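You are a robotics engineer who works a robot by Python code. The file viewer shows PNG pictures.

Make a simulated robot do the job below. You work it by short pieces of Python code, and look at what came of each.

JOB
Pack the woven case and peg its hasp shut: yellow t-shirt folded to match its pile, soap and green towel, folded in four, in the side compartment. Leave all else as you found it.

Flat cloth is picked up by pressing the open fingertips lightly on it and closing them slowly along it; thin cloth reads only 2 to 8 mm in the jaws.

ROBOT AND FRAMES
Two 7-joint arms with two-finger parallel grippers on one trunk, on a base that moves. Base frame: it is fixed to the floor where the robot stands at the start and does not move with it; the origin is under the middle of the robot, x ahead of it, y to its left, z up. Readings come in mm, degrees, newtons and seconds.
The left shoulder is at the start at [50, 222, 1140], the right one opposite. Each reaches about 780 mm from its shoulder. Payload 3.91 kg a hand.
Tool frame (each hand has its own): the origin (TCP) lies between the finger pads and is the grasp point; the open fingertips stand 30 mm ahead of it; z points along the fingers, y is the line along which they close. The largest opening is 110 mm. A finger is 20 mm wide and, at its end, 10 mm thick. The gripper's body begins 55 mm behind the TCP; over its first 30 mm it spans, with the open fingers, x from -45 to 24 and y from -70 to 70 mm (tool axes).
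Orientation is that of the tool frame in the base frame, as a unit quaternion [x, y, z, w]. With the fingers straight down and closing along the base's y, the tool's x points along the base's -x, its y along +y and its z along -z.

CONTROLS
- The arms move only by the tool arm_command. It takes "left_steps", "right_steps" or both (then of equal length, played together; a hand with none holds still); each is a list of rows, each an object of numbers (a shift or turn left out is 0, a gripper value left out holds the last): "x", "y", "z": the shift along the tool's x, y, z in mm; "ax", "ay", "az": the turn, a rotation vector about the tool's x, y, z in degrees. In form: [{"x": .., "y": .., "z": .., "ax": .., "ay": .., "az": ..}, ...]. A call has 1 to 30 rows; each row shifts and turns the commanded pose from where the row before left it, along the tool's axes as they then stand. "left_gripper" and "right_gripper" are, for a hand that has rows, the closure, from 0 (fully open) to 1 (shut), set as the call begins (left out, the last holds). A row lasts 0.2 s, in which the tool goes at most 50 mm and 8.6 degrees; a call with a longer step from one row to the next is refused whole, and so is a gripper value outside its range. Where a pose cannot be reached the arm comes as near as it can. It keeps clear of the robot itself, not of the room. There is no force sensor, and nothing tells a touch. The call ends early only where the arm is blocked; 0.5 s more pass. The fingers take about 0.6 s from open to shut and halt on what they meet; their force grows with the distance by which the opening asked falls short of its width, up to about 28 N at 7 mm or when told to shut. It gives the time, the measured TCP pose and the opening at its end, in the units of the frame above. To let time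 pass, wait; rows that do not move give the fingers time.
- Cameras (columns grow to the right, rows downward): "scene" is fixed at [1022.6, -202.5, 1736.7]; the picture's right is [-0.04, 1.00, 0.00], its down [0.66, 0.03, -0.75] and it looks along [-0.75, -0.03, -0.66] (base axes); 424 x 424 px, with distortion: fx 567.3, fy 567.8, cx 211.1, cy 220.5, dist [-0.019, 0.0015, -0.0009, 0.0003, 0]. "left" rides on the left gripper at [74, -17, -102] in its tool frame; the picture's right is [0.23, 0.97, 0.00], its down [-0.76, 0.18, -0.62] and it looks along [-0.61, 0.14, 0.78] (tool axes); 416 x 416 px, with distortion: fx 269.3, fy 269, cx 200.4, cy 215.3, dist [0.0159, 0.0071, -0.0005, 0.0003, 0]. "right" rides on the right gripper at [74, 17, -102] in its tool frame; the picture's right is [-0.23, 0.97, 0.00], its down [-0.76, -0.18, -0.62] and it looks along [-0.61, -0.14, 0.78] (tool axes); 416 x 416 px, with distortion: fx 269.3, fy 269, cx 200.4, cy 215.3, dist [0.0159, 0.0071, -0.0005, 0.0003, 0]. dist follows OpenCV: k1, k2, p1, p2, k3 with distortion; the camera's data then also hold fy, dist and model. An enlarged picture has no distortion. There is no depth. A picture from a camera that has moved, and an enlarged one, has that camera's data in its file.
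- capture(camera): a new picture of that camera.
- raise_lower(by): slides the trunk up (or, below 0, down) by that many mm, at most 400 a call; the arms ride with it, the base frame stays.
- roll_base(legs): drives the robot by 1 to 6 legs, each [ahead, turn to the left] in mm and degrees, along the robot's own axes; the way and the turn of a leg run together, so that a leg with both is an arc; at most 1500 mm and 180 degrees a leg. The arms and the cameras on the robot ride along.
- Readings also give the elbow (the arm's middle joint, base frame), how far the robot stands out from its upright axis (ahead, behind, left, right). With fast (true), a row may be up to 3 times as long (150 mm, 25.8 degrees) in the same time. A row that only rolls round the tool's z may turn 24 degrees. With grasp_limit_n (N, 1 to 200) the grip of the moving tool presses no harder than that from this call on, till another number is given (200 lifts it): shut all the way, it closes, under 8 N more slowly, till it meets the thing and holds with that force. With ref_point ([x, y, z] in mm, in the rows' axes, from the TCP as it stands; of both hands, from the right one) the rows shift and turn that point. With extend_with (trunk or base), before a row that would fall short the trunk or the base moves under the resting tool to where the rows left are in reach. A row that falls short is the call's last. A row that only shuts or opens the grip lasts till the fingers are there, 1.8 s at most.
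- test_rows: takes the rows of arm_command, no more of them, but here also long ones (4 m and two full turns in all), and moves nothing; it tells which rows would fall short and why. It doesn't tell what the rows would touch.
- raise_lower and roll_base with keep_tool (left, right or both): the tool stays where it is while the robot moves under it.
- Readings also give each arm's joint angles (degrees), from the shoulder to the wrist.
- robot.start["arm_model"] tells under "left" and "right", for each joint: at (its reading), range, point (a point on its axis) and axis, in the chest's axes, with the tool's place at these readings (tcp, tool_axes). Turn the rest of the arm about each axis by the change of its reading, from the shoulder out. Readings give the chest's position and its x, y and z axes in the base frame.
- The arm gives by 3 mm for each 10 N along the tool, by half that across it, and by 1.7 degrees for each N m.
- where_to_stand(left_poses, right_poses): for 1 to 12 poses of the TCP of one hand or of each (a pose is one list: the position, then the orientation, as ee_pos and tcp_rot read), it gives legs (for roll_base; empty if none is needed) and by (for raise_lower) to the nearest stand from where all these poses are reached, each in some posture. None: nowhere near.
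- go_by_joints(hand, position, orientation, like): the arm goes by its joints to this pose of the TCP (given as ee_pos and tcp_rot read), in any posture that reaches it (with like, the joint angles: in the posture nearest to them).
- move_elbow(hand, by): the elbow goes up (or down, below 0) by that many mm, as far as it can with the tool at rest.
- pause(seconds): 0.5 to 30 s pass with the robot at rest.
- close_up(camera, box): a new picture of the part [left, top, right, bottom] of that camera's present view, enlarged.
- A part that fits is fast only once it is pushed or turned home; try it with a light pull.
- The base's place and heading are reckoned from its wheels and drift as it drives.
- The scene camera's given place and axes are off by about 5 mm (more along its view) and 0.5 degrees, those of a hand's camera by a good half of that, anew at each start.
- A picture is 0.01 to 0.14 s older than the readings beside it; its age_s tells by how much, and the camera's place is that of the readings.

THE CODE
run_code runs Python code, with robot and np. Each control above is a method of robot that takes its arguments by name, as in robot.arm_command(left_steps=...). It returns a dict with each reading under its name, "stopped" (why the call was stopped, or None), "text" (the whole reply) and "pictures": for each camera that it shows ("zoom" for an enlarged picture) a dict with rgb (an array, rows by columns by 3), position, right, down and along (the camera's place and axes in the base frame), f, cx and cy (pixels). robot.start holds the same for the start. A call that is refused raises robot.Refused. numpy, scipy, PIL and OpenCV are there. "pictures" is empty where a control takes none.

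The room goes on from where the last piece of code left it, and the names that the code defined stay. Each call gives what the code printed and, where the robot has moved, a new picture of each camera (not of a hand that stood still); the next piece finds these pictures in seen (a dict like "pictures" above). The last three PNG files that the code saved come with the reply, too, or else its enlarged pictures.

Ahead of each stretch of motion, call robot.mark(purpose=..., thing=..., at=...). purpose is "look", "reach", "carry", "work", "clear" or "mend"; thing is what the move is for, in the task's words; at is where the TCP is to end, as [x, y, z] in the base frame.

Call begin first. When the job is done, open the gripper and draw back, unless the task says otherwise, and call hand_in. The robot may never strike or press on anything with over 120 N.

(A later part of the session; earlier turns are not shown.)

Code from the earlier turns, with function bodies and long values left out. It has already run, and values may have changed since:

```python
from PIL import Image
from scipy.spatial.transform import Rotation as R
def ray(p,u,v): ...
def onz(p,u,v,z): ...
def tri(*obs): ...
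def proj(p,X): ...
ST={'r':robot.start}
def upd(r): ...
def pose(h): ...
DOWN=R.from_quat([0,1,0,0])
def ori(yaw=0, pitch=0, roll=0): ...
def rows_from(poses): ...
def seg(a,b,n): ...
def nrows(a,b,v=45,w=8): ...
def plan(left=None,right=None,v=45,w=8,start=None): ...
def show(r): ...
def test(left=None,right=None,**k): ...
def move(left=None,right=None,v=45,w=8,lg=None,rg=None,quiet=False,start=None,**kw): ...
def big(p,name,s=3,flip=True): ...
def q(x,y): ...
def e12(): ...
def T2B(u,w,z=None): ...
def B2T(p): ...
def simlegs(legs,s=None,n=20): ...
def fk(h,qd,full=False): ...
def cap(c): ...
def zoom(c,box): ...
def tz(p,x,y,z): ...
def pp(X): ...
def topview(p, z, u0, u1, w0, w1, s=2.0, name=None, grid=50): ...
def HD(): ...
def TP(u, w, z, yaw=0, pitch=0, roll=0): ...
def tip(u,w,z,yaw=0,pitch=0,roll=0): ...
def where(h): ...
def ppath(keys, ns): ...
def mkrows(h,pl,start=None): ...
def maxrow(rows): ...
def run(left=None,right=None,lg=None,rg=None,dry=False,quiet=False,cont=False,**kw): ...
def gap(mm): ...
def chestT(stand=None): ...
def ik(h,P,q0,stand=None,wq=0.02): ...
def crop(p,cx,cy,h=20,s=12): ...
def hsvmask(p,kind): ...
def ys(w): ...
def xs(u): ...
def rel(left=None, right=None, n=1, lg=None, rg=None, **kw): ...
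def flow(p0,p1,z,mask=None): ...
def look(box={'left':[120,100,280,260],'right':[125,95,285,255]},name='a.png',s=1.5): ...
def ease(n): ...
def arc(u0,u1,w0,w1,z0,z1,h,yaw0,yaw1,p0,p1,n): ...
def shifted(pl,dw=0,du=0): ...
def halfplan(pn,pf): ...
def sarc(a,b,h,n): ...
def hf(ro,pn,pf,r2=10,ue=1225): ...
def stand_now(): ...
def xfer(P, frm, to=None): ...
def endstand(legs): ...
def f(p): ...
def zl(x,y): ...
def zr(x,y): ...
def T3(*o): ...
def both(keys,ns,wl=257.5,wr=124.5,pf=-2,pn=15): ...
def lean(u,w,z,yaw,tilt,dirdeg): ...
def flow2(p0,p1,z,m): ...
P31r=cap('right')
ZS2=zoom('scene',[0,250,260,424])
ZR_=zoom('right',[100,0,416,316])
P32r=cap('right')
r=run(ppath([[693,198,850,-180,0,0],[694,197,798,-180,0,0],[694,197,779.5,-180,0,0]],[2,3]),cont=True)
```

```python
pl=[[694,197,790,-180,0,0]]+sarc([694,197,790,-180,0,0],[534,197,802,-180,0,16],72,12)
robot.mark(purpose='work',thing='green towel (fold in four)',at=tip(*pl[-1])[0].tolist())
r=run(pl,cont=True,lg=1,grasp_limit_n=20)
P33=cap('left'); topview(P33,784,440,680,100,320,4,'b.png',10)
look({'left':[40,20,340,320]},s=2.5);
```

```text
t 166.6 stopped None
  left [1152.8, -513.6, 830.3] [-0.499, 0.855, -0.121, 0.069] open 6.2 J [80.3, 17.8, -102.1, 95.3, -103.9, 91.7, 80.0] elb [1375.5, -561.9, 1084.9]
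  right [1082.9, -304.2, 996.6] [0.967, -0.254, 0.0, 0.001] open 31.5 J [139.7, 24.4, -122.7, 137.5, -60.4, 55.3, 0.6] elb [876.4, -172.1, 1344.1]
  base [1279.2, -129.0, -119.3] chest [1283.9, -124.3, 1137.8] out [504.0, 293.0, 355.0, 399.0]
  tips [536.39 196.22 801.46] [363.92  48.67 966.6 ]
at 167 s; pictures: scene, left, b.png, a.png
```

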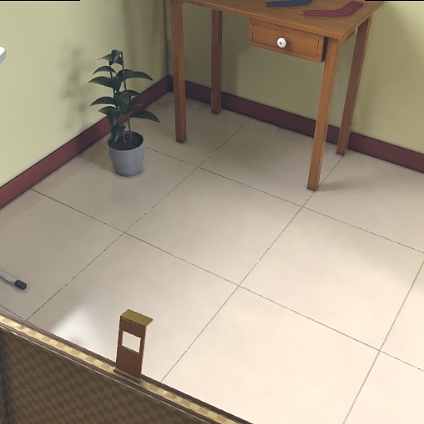

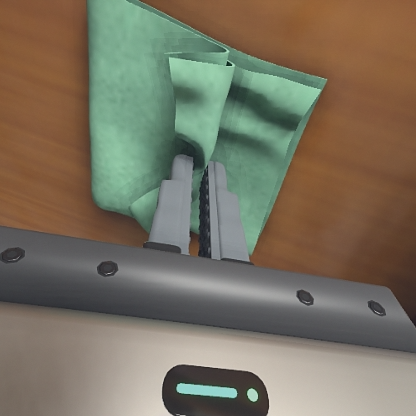

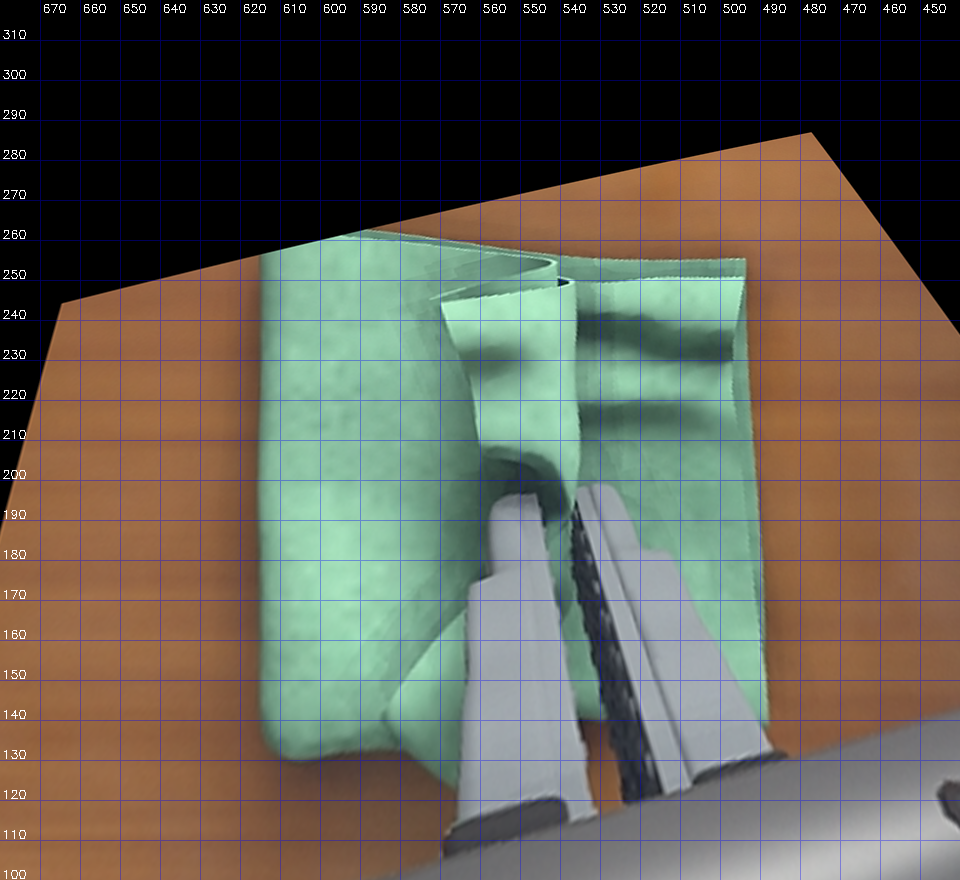

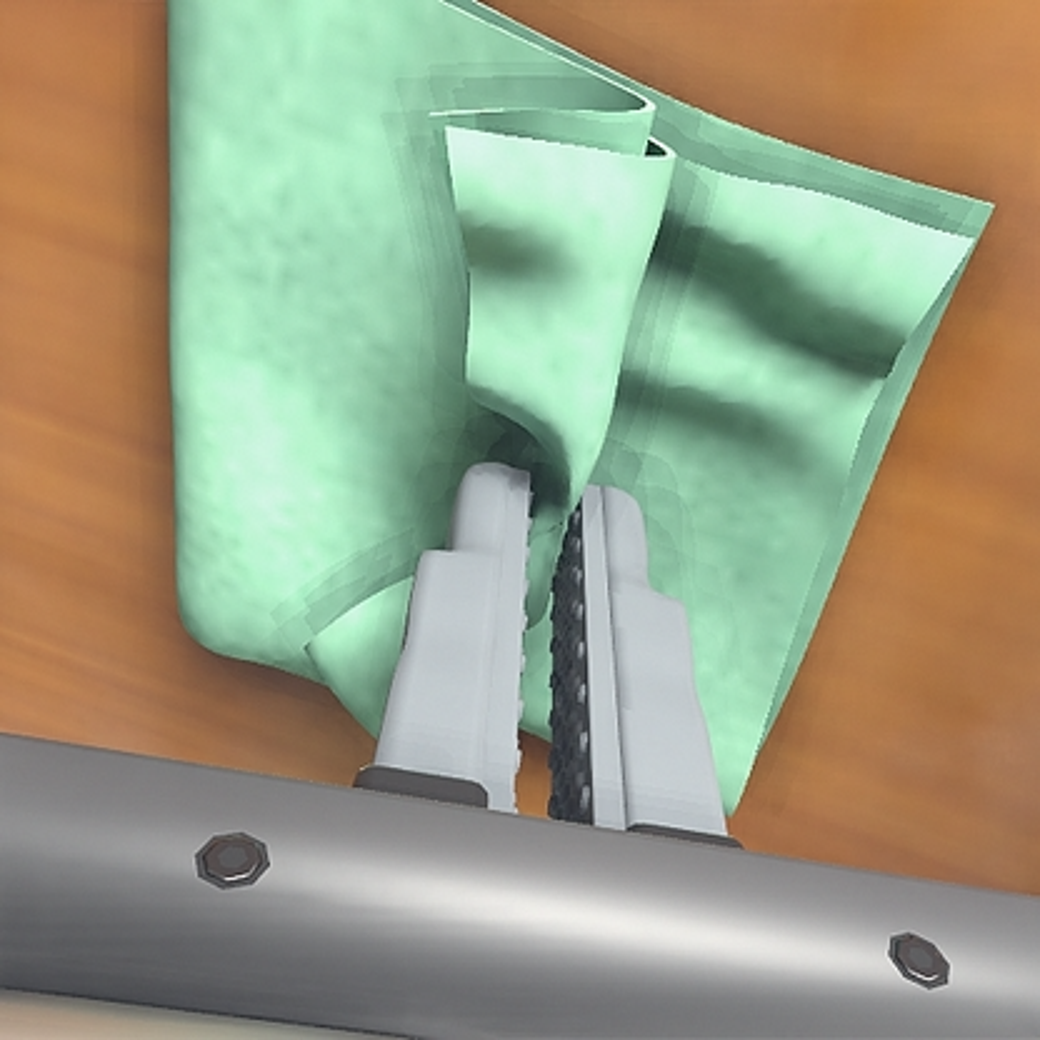

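```python
robot.mark(purpose='work',thing='green towel (smooth the fold)',at=tip(468,197,799,-180,0,-8)[0].tolist())
r=run([[529,197,802,-180,0,16]],cont=True,quiet=True)
r=run([[527,197,804,-180,0,15],[524,197,806,-180,0,13]],cont=True,lg=gap(34),quiet=True)
pl=ppath([[524,197,806,-180,0,13],[510,197,803,-180,0,2],[468,197,799,-180,0,-8],[470,198,835,-180,0,-5],[560,200,885,-180,0,0]],[2,4,2,4])
t=run(pl,dry=True)
if 'every row' in t['text']:
    r=run(pl,cont=True)
    P34=cap('left'); topview(P34,788,440,680,100,320,4,'b.png',10)
    look({'left':[60,0,340,280]},s=2.5);
```

```text
{'left': (12, (np.float64(25.2), np.float64(5.8)))}
every row is in reach
t 170.9 stopped None
  left [1178.6, -532.7, 914.7] [-0.504, 0.864, 0.001, 0.002] open 33.4 J [84.5, 35.4, -90.0, 108.0, -95.0, 88.4, 72.5] elb [1466.7, -572.5, 1116.9]
  right [1082.9, -304.1, 996.4] [0.967, -0.254, 0.0, 0.001] open 31.5 J [139.7, 24.4, -122.7, 137.5, -60.4, 55.3, 0.6] elb [876.5, -172.9, 1340.3]
  base [1279.2, -129.0, -119.3] chest [1283.8, -124.4, 1137.8] out [508.0, 293.0, 435.0, 399.0]
  tips [559.99 199.89 884.7 ] [363.87  48.58 966.4 ]
at 171 s; pictures: scene, left, b.png, a.png
```

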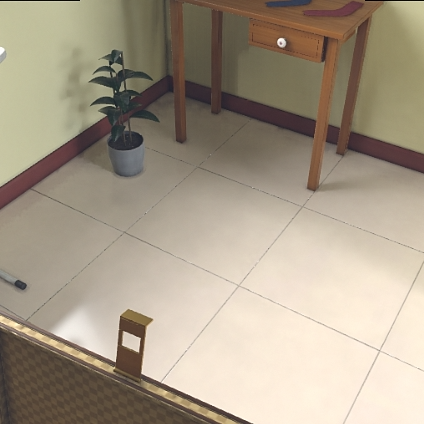

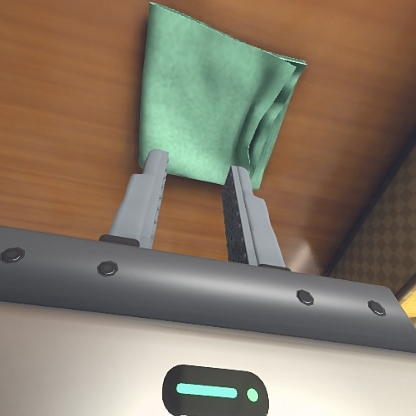

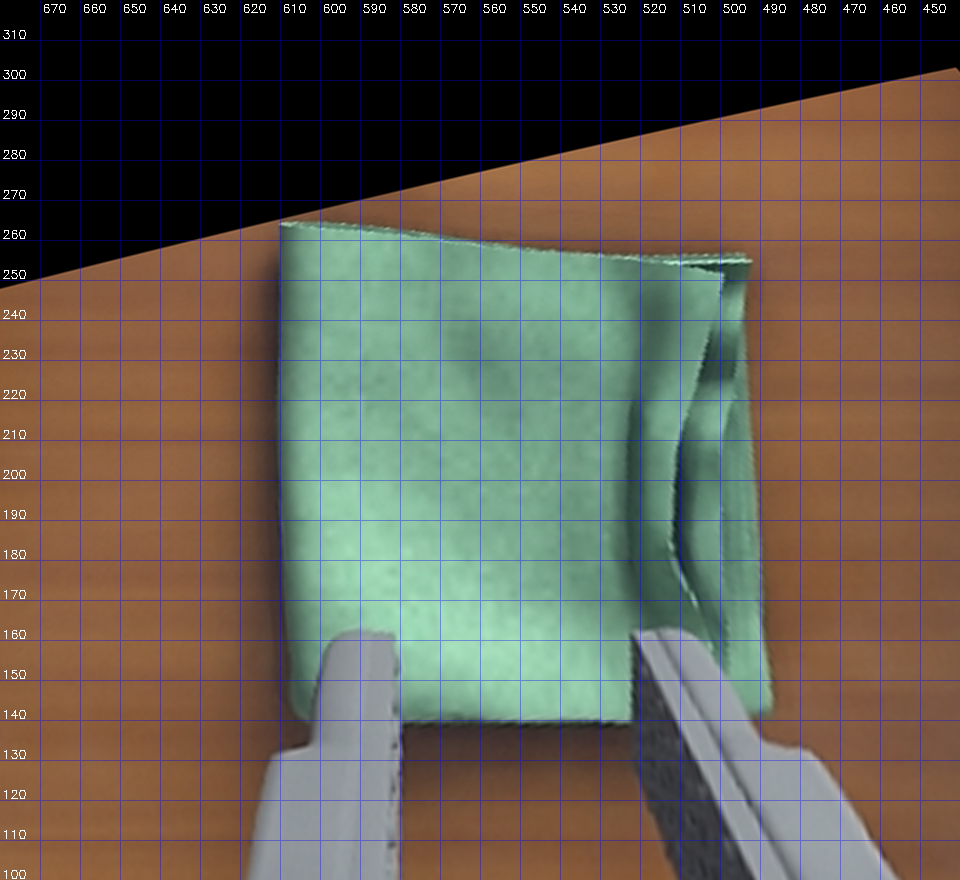

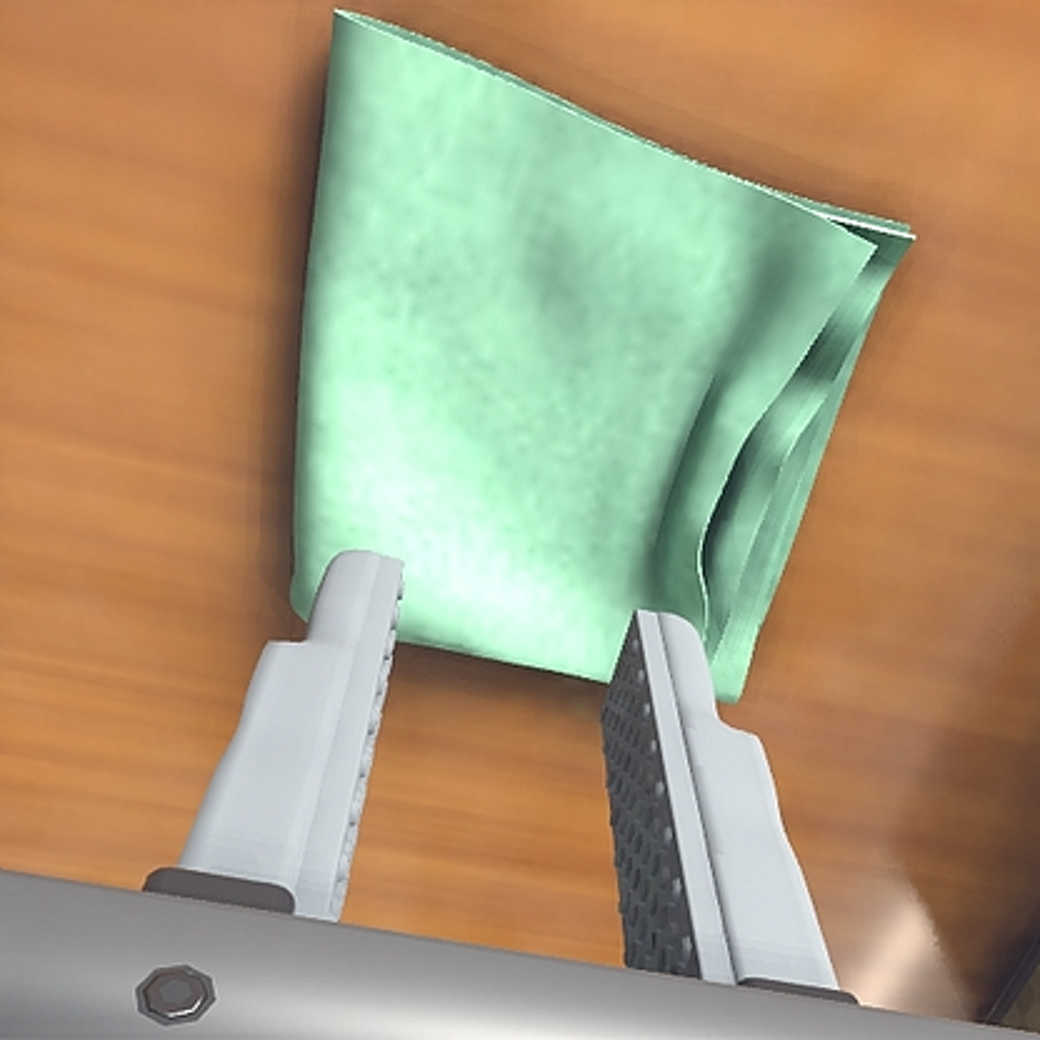

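```python
def lidpose(ang,rel=0,w=170,r=283,hu=100,hz=876,off=10):
    a=np.radians(ang); return [hu+r*np.cos(a)-off*np.sin(a),w,hz+r*np.sin(a)+off*np.cos(a),-180,0,-(90-ang)+rel]
keys={'towel0':[135,385,925,-175,0,-28],'towel1':[235,375,800,-175,0,-26],'wall':[375,346,855,-175,0,0],
 'lid101':lidpose(101,-25),'lid80':lidpose(80,-5),'lid50':lidpose(50),'lid20':lidpose(20),'lid3':lidpose(3),'lidout':[440,170,895,-180,0,-87],
 'hasp0':[460,274,878,-90,0,-10],'hasp1':[405,274,822,-90,0,-50],
 'peg':lean(293,585,815,-180,20,-20),'pegup':lean(293,585,930,-180,20,-20),'staple':[414,274,860,-180,0,0]}
for st in((448,-218,-60,1138),(448,-218,-45,1138),(400,-218,-60,1138)):
    print(st); q0=ST['r']['left_joint angles']
    for n,k in keys.items():
        qq,e,el=ik('left',tip(*k),q0,st,wq=0.01); 
        c,Rc=chestT(st); P=tip(*k); d=np.linalg.norm(P[0]-P[1].apply([0,0,190])-(c+Rc@[50,222,0]))
        print('  ',n,qq.round(),round(e,1),'d',round(d),'elbow',el.round())
        if e<2: q0=qq
```

```text
(448, -218, -60, 1138)
   towel0 [ 80.  63. -79.  80. -88.  64.  80.] 0.0 d 476 elbow [ 513.  297. 1115.]
   towel1 [ 64.  76. -85.  90. -87.  45.  75.] 0.0 d 441 elbow [ 587.  287. 1100.]
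   wall [ 62.  90. -74. 107. -94.  79.  83.] 0.0 d 379 elbow [ 647.  267. 1133.]
   lid101 [107.  24. -71.  66. -89. 105. 105.] 0.0 d 512 elbow [ 336.  221. 1224.]
   lid80 [106.  42. -67.  94. -81. 109. 116.] 0.0 d 430 elbow [ 416.  271. 1211.]
   lid50 [106.  93. -70. 140. -76.  76. 112.] 0.0 d 237 elbow [ 662.  259. 1146.]
   lid20 [  96.  147. -118.  144.  -41.   33.   11.] 15.5 d 196 elbow [ 810.   34. 1103.]
   lid3 [  79.  119. -147.  127.   40.   49.  -91.] 0.1 d 296 elbow [ 767.  160. 1149.]
   lidout [  70.  122. -147.  121.   35.   61.  -88.] 0.0 d 322 elbow [ 771.  151. 1172.]
   hasp0 [ 61. 120. -82. 131.  93. -58. -19.] 0.0 d 279 elbow [ 747.  176. 1204.]
   hasp1 [ 108.  133. -133.  119.  110.  -37.  -65.] 0.0 d 331 elbow [ 785.  105. 1065.]
   peg [  89.   55. -125.   40.  109.  -49. -135.] 0.0 d 564 elbow [ 475.  295. 1124.]
   pegup [ 104.   61. -118.   48.   97.  -65. -132.] 0.0 d 552 elbow [ 504.  296. 1167.]
   staple [ 101.  101. -113.  127.   81.  -82.  -94.] 0.0 d 299 elbow [ 697.  236. 1122.]
(448, -218, -45, 1138)
   towel0 [ 82.  35. -78.  60. -89.  67.  72.] 0.0 d 528 elbow [ 500.  263. 1107.]
   towel1 [ 68.  51. -82.  76. -91.  53.  71.] 0.0 d 487 elbow [ 589.  262. 1063.]
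   wall [ 81.  64. -91.  95. -95.  82.  82.] 0.0 d 424 elbow [ 648.  261. 1116.]
   lid101 [112.  -2. -79.  38. -83.  99.  89.] 0.0 d 566 elbow [ 354.  146. 1251.]
   lid80 [111.  22. -76.  78. -78. 100. 105.] 0.0 d 481 elbow [ 450.  226. 1244.]
   lid50 [100.  69. -71. 131. -82.  71. 112.] 0.0 d 281 elbow [ 674.  253. 1167.]
   lid20 [ 122.  123. -135.  144.  -75.   30.   48.] 5.1 d 212 elbow [ 837.   69. 1046.]
   lid3 [  59.   95. -120.  126. -126.  -44.   84.] 0.0 d 300 elbow [ 788.  178. 1133.]
   lidout [  53.  101. -121.  123. -136.  -54.   90.] 0.0 d 316 elbow [ 806.  155. 1155.]
   hasp0 [ 81.  92. -90. 124. -93.  72. 167.] 0.0 d 311 elbow [ 772.  193. 1136.]
   hasp1 [  88.   96. -125.  115.  -46.   17.  106.] 0.0 d 347 elbow [ 790.  175. 1127.]
   peg [  79.   23. -104.    8.  -78.   54.   32.] 14.5 d 607 elbow [ 446.  239. 1078.]
   pegup [  91.   24. -108.    8.  -76.   67.   31.] 6.0 d 596 elbow [ 444.  245. 1137.]
   staple [ 112.   71. -128.  116.  -91.   72.   88.] 0.0 d 343 elbow [ 687.  247. 1170.]
(400, -218, -60, 1138)
   towel0 [ 81.  72. -82.  88. -85.  62.  79.] 0.0 d 449 elbow [ 512.  294. 1124.]
   towel1 [ 67.  84. -92.  95. -83.  41.  70.] 0.0 d 424 elbow [ 575.  277. 1118.]
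   wall [ 68.  99. -83. 111. -92.  75.  78.] 0.0 d 364 elbow [ 636.  246. 1149.]
   lid101 [110.  34. -77.  80. -81. 104. 110.] 0.0 d 473 elbow [ 333.  248. 1232.]
   lid80 [113.  51. -73. 103. -73. 106. 118.] 0.0 d 395 elbow [ 418.  281. 1221.]
   lid50 [120. 103. -76. 144. -69.  81. 106.] 0.0 d 221 elbow [ 655.  231. 1117.]
   lid20 [  59.  147. -111.  144.   14.   36.  -47.] 3.4 d 214 elbow [ 738.   49. 1254.]
   lid3 [  94.  147. -145.  123.   -2.   50.  -52.] 0.0 d 313 elbow [ 763.   27. 1105.]
   lidout [  87.  147. -145.  116.    2.   62.  -57.] 0.0 d 346 elbow [ 765.   26. 1134.]
   hasp0 [ 64. 129. -88. 131.  96. -57. -30.] 0.0 d 280 elbow [ 723.  136. 1212.]
   hasp1 [ 109.  143. -129.  117.  113.  -47.  -74.] 0.0 d 342 elbow [ 747.   60. 1051.]
   peg [  92.   64. -125.   49.  105.  -48. -134.] 0.0 d 549 elbow [ 474.  298. 1132.]
   pegup [ 102.   70. -109.   56.   89.  -68. -132.] 0.0 d 536 elbow [ 505.  295. 1156.]
   staple [  95.  112. -107.  130.   81.  -82. -101.] 0.0 d 286 elbow [ 689.  199. 1125.]
at 171 s; pictures: none, as the robot has not moved
```

```python
robot.mark(purpose='reach',thing='folded green towel',at=tip(595,201,783,-180,0,-8)[0].tolist())
r=run(ppath([[560,200,885,-180,0,0],[595,201,815,-180,0,-8],[595,201,782,-180,0,-8]],[3,3]),cont=True,lg=gap(40))
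look({'left':[110,80,310,280]},name='b.png',s=1.5)
rel([0,0,0],None,n=2,lg=1,grasp_limit_n=7)
look({'left':[60,0,340,280]},s=2);
```

```text
t 172.5 stopped None
  left [1213.5, -554.7, 813.9] [-0.503, 0.861, 0.058, -0.035] open 40.6 J [72.6, 44.3, -94.5, 105.1, -103.0, 70.5, 61.9] elb [1515.8, -560.7, 1069.2]
  right [1082.4, -303.8, 999.2] [0.967, -0.254, 0.0, 0.001] open 31.5 J [139.6, 24.3, -122.8, 137.5, -60.6, 55.2, 0.7] elb [880.4, -170.6, 1340.9]
  base [1279.3, -129.0, -119.3] chest [1282.8, -122.9, 1140.0] out [510.0, 293.0, 478.0, 399.0]
  tips [597.13 201.98 784.18] [363.29  48.57 969.2 ]
t 175.4 None tips [595.18 202.08 782.98] [363.48  48.92 969.  ] open 8.9 31.5
at 175 s; pictures: scene, left, b.png, a.png
```

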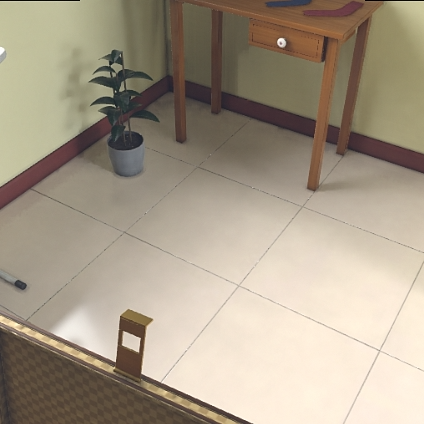

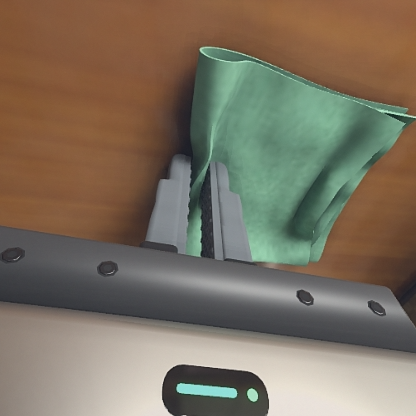

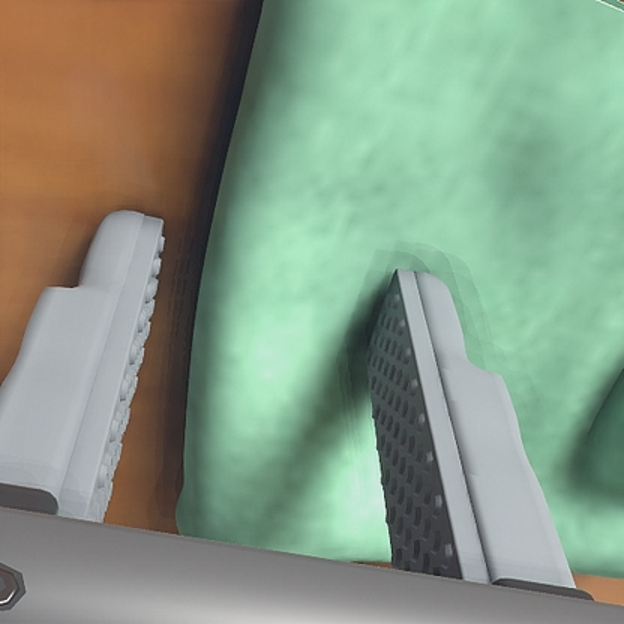

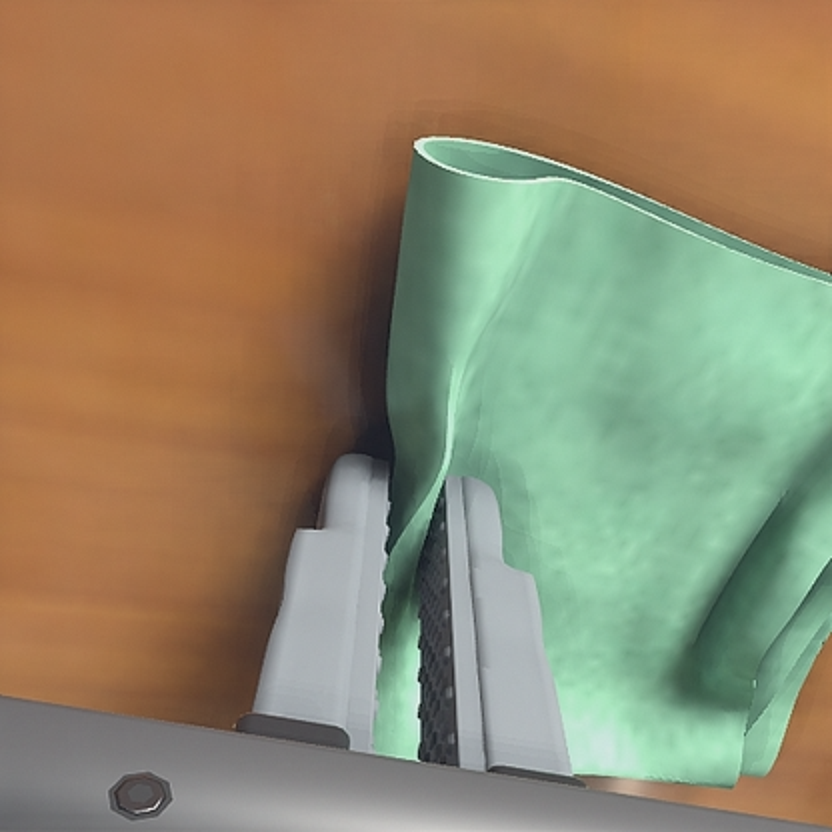

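```python
legs=[[-24,-20],[0,-40]]
SF=endstand(legs)[-1]; print(SF)
cl=xfer(tip(215,372,1030,-175,0,-15),SF); print(B2T(cl[0]))
up=ppath([[595,201,782,-180,0,-8],[592,201,815,-180,0,-10],[590,205,915,-180,0,-15]],[3,4])
Ll=[tip(*p) for p in up]+seg(tip(*up[-1]),cl,11)
t=run(Ll,dry=True)
for p in endstand(legs)[::6]: print(p.round(),B2T(xfer(cl,stand_now(),p)[0]).round(),'r-elbow',B2T(xfer((np.array(ST['r']['right_elbow']),DOWN),stand_now(),p)[0]).round(),'r-hand',B2T(xfer(pose('right'),stand_now(),p)[0]).round())
if 'every row' in t['text']:
    robot.mark(purpose='carry',thing='folded green towel',at=cl[0].tolist())
    r=run(Ll,cont=True,lg=1,grasp_limit_n=20)
    look({'left':[60,0,340,280]},s=2);
```

```text
[ 452.07 -224.22  -59.7 ]
[ 849.74  296.01 1058.98]
{'left': (18, (np.float64(26.5), np.float64(5.9)))}
every row is in reach
[ 448. -202.   -1.] [ 841.  302. 1059.] r-elbow [ 118.   26. 1341.] r-hand [359.  46. 999.]
[ 449. -209.   -7.] [ 787.  333. 1059.] r-elbow [  96.  -17. 1341.] r-hand [334.  28. 999.]
[ 450. -216.  -13.] [ 729.  358. 1059.] r-elbow [  79.  -62. 1341.] r-hand [311.   8. 999.]
[ 452. -223.  -19.] [ 670.  377. 1059.] r-elbow [  67. -109. 1341.] r-hand [290. -15. 999.]
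[ 452. -224.  -30.] [ 552.  407. 1059.] r-elbow [  53. -185. 1341.] r-hand [254. -50. 999.]
[ 452. -224.  -42.] [ 418.  414. 1059.] r-elbow [  54. -269. 1341.] r-hand [222. -95. 999.]
[ 452. -224.  -54.] [ 286.  393. 1059.] r-elbow [  72. -351. 1341.] r-hand [ 200. -146.  999.]
t 179.5 stopped None
  left [1382.9, -760.2, 1059.1] [0.881, -0.455, -0.069, 0.109] open 3.4 J [96.9, 64.6, -79.6, 80.9, -86.2, 92.6, 81.8] elb [1606.5, -529.3, 1159.8]
  right [1082.3, -304.2, 998.8] [0.967, -0.254, 0.0, 0.001] open 31.5 J [139.6, 24.3, -122.7, 137.5, -60.5, 55.2, 0.6] elb [880.4, -170.6, 1340.9]
  base [1279.2, -129.0, -119.3] chest [1282.2, -124.4, 1138.4] out [553.0, 293.0, 542.0, 399.0]
  tips [ 846.15  303.56 1030.1 ] [363.4   48.97 968.8 ]
at 180 s; pictures: scene, left, a.png
```

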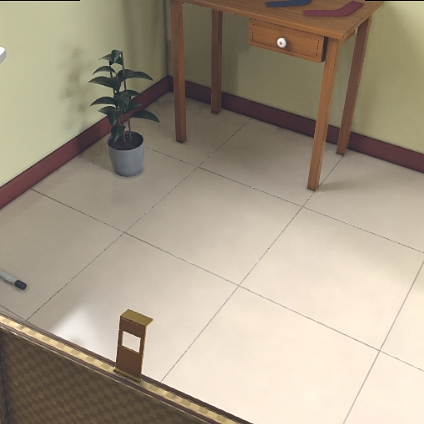

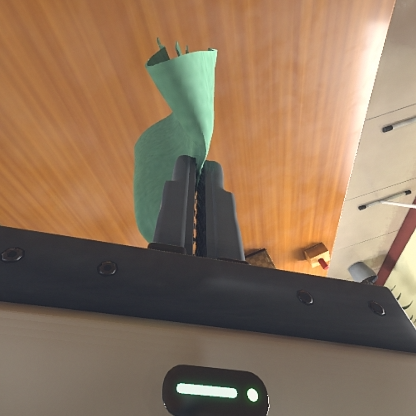

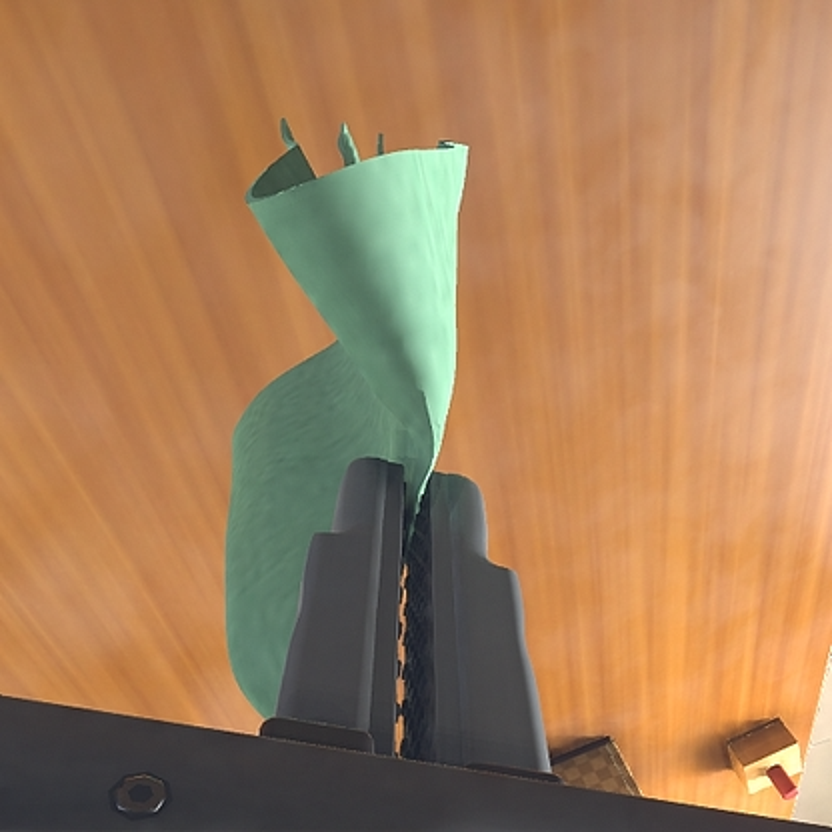

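```python
robot.mark(purpose='carry',thing='folded green towel',at=tip(215,372,1060,-175,0,-15)[0].tolist())
rel([0,0,30],None,n=2)
r=upd(robot.roll_base(legs=legs)); show(r); print(stand_now(),where('left'),where('right'))
LAST={}
P35={c:cap(c) for c in('left','right')}
Image.fromarray(np.hstack([topview(P35['left'],876,20,440,120,540,1.5),topview(P35['left'],787,20,440,120,540,1.5)])).save('b.png')
look({'left':[30,0,330,300]},s=2.5);
```

```text
t 181.0 None tips [ 846.82  303.65 1060.99] [363.45  49.05 968.9 ] open 3.4 31.5
t 184.7 stopped None
  left [789.6, -498.7, 1088.9] [-0.525, 0.841, 0.117, -0.06] open 3.3 J [99.8, 63.3, -78.0, 78.9, -85.9, 96.5, 81.7] elb [1095.3, -582.2, 1167.7]
  right [1044.0, -15.8, 997.8] [-0.701, 0.713, 0.001, 0.0] open 31.5 J [139.6, 24.4, -122.8, 137.4, -60.6, 55.3, 0.5] elb [1062.5, 225.6, 1345.8]
  base [1299.3, -105.1, 179.4] chest [1298.8, -105.5, 1140.1] out [551.0, 293.0, 540.0, 399.0]
[ 453.72 -231.39  -61.  ] [ 197.13  362.43 1059.94] [ 187.57 -182.95  967.8 ]
at 186 s; pictures: scene, right, left, b.png, a.png
```

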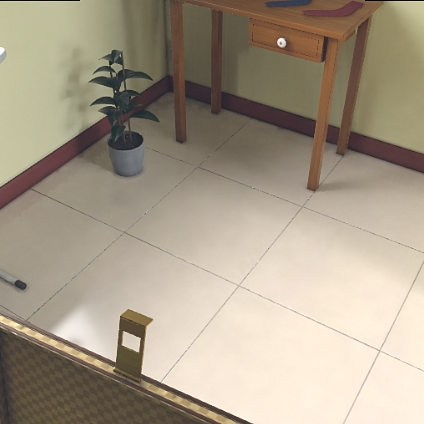

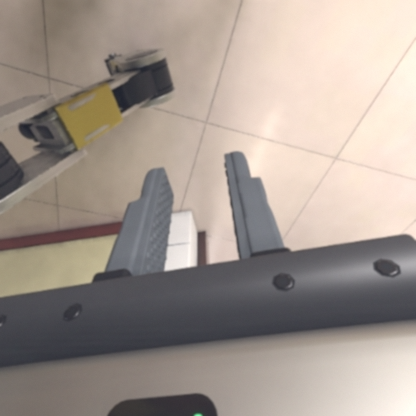

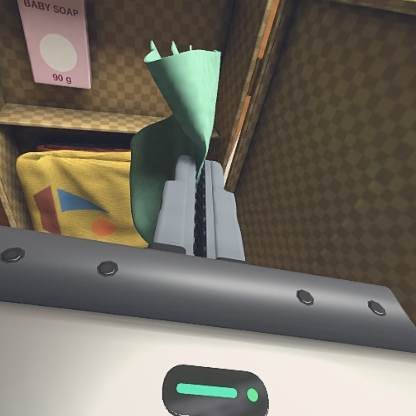

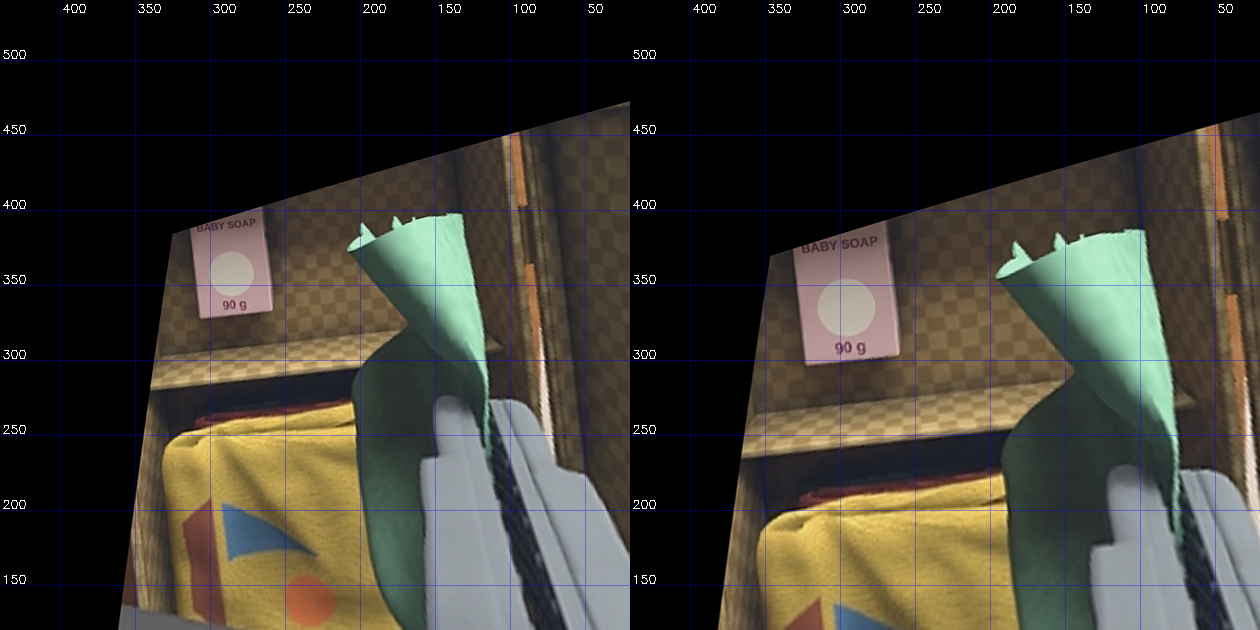

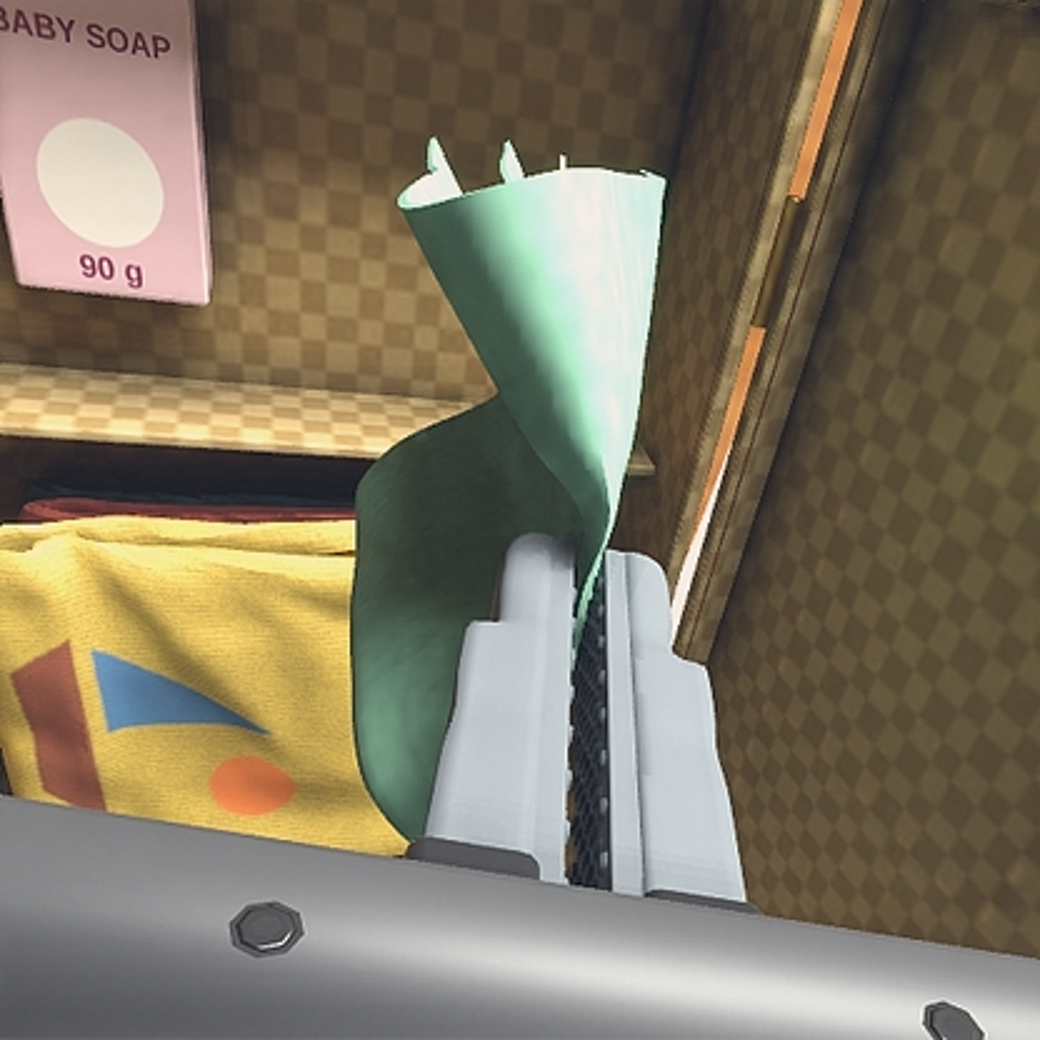

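```python
CO=np.array([86.,292.]); CA=6.1
def C(a,b,z,yaw=-180,pitch=0,roll=0):
    c,s=np.cos(np.radians(CA)),np.sin(np.radians(CA))
    u,w=CO+a*np.array([c,-s])+b*np.array([s,c])
    p,o=tip(u,w,z,yaw,pitch,roll); Rz=R.from_euler('z',CA,degrees=True); t=T2B(u,w,z)
    return (t+Rz.apply(p-t),Rz*o)
def cpath(keys,ns): return [C(*p) for p in ppath(keys,ns)]
k1=[[40,82,985,-180,6,-22],[36,82,925,-180,6,-22],[46,82,900,-180,6,-22],[46,82,882,-180,6,-22]]
k2=[k1[-1],[75,82,868,-180,6,-22],[103,82,838,-180,6,-22],[118,82,804,-180,6,-20]]
p1=seg(pose('left'),C(*k1[0]),5)+cpath(k1,[3,2,1])
t=run(p1+cpath(k2,[2,2,2]),dry=True)
if 'every row' in t['text']:
    robot.mark(purpose='carry',thing='folded green towel',at=C(*k2[-1])[0].tolist())
    r=run(p1); print('elbow',B2T(r['left_elbow']))
    look({'left':[50,0,350,300]},s=2.5);
```

```text
{'left': (17, (np.float64(20.5), np.float64(2.2)))}
every row is in reach
t 188.9 stopped None
  left [742.7, -473.6, 910.7] [-0.545, 0.815, 0.133, -0.146] open 3.3 J [78.4, 62.0, -83.6, 84.4, -101.2, 63.6, 92.3] elb [1089.0, -578.4, 1114.0]
  right [1044.1, -15.4, 997.7] [-0.701, 0.713, 0.001, 0.0] open 31.5 J [139.6, 24.4, -122.8, 137.4, -60.6, 55.3, 0.5] elb [1064.8, 228.9, 1343.0]
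  base [1299.3, -105.0, 179.4] chest [1298.7, -105.3, 1140.1] out [586.0, 293.0, 535.0, 399.0]
  tips [140.93 368.11 883.04] [ 187.46 -183.35  967.7 ]
elbow [ 504.65  284.01 1114.  ]
at 189 s; pictures: scene, left, a.png
```

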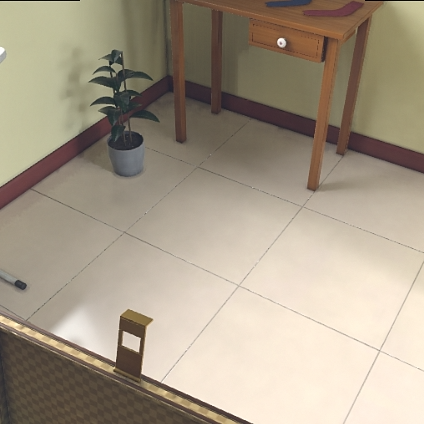

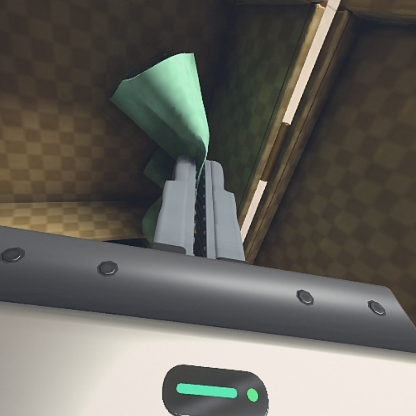

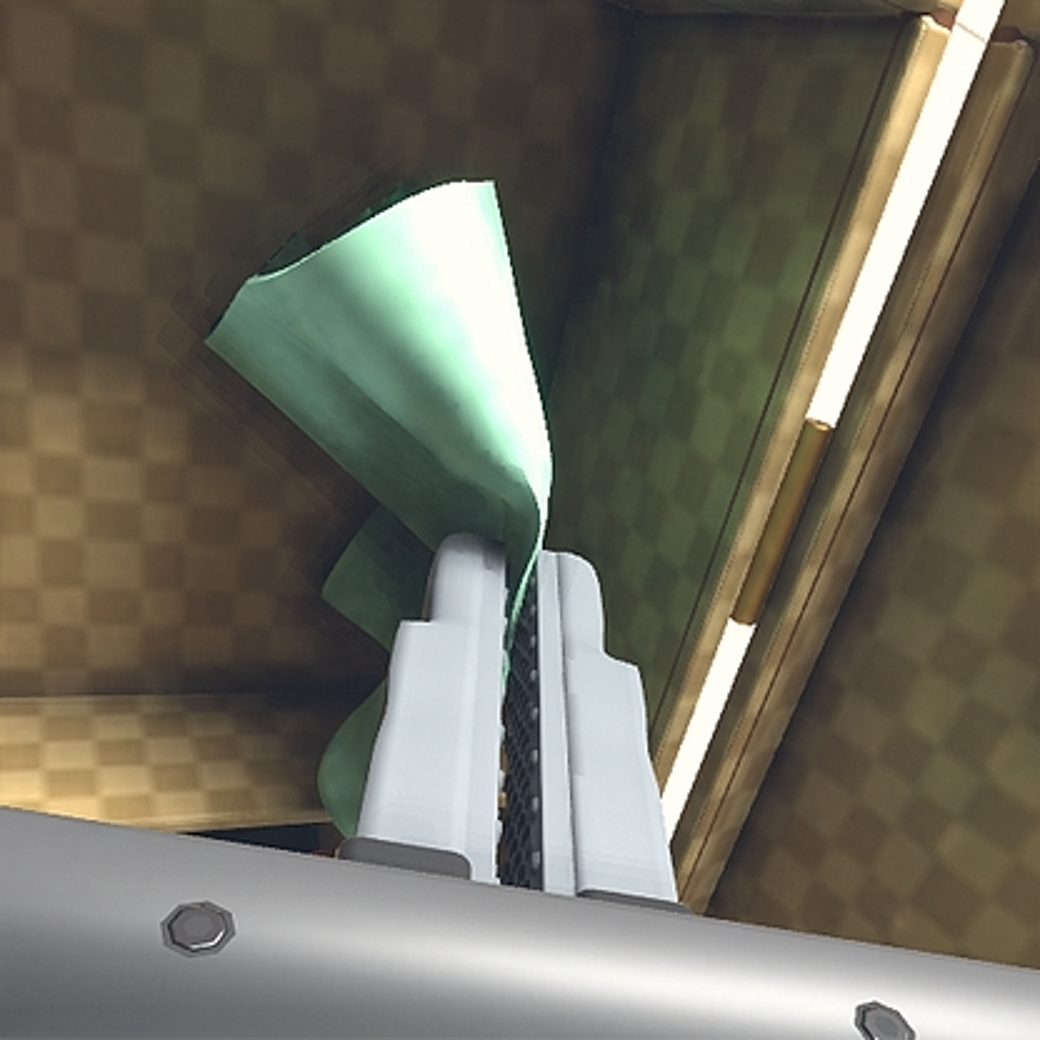

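```python
r=run(cpath(k2,[2,3,3]),cont=True)
P36=cap('left'); topview(P36,792,70,300,270,480,4,'b.png',25)
look({'left':[80,0,380,300]},s=2.5);
```

```text
t 191.3 stopped None
  left [806.2, -501.0, 833.9] [-0.546, 0.818, 0.117, -0.139] open 3.3 J [70.3, 70.9, -89.4, 92.8, -105.2, 52.5, 94.7] elb [1131.9, -601.6, 1101.2]
  right [1044.1, -15.4, 997.7] [-0.701, 0.713, 0.001, 0.0] open 31.5 J [139.5, 24.4, -122.9, 137.4, -60.7, 55.2, 0.5] elb [1062.2, 227.9, 1345.7]
  base [1299.3, -105.0, 179.4] chest [1298.8, -105.3, 1140.6] out [524.0, 293.0, 555.0, 399.0]
  tips [210.67 360.63 805.88] [ 187.46 -183.35  967.7 ]
at 191 s; pictures: scene, left, b.png, a.png
```

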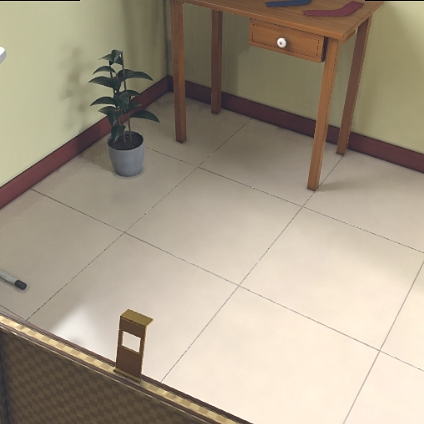

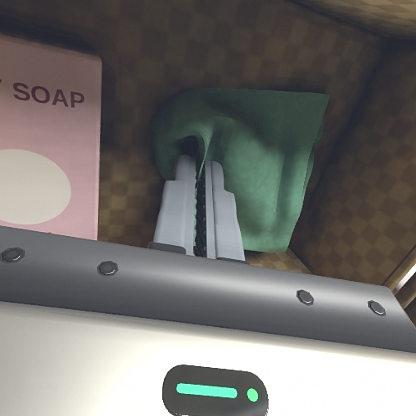

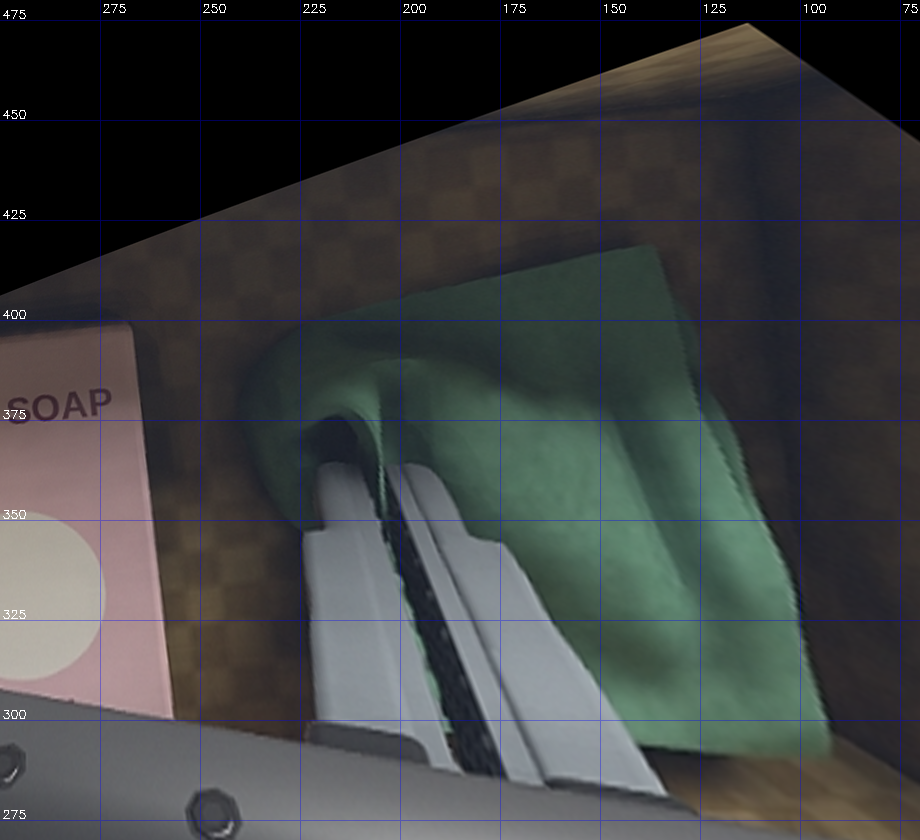

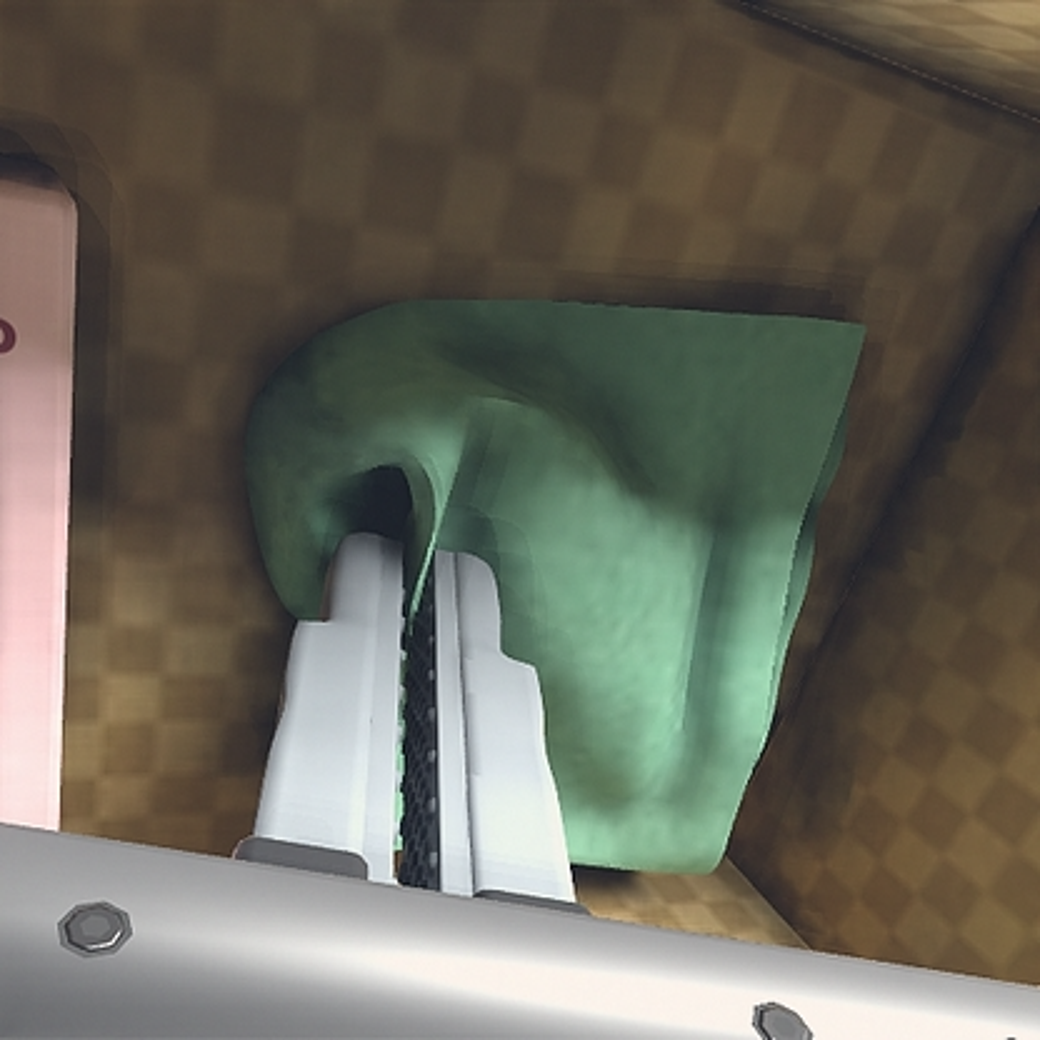

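```python
robot.mark(purpose='clear',thing='folded green towel',at=C(125,82,905,-180,6,0)[0].tolist())
r=run(cpath([k2[-1],[120,83,806,-180,6,-18],[122,83,812,-180,6,-14]],[1,2]),cont=True,lg=gap(34),quiet=True)
r=run(cpath([[122,83,812,-180,6,-14],[130,85,850,-180,6,-8],[120,95,905,-180,6,0]],[2,2]),cont=True)
P37=cap('left'); topview(P37,795,70,300,270,480,4,'b.png',25)
look({'left':[90,0,360,270]},s=2.5);
```

```text
t 194.2 stopped None
  left [794.0, -510.8, 933.6] [-0.547, 0.836, -0.029, -0.042] open 34.5 J [84.8, 60.4, -85.5, 79.9, -98.3, 89.3, 86.6] elb [1078.6, -572.7, 1127.1]
  right [1044.1, -15.4, 997.7] [-0.701, 0.713, 0.001, 0.0] open 31.5 J [139.5, 24.4, -122.8, 137.4, -60.7, 55.2, 0.5] elb [1062.2, 227.9, 1345.7]
  base [1299.3, -105.0, 179.4] chest [1298.8, -105.2, 1140.6] out [558.0, 293.0, 530.0, 399.0]
  tips [215.15 373.98 903.76] [ 187.46 -183.35  967.7 ]
at 194 s; pictures: scene, left, b.png, a.png
```

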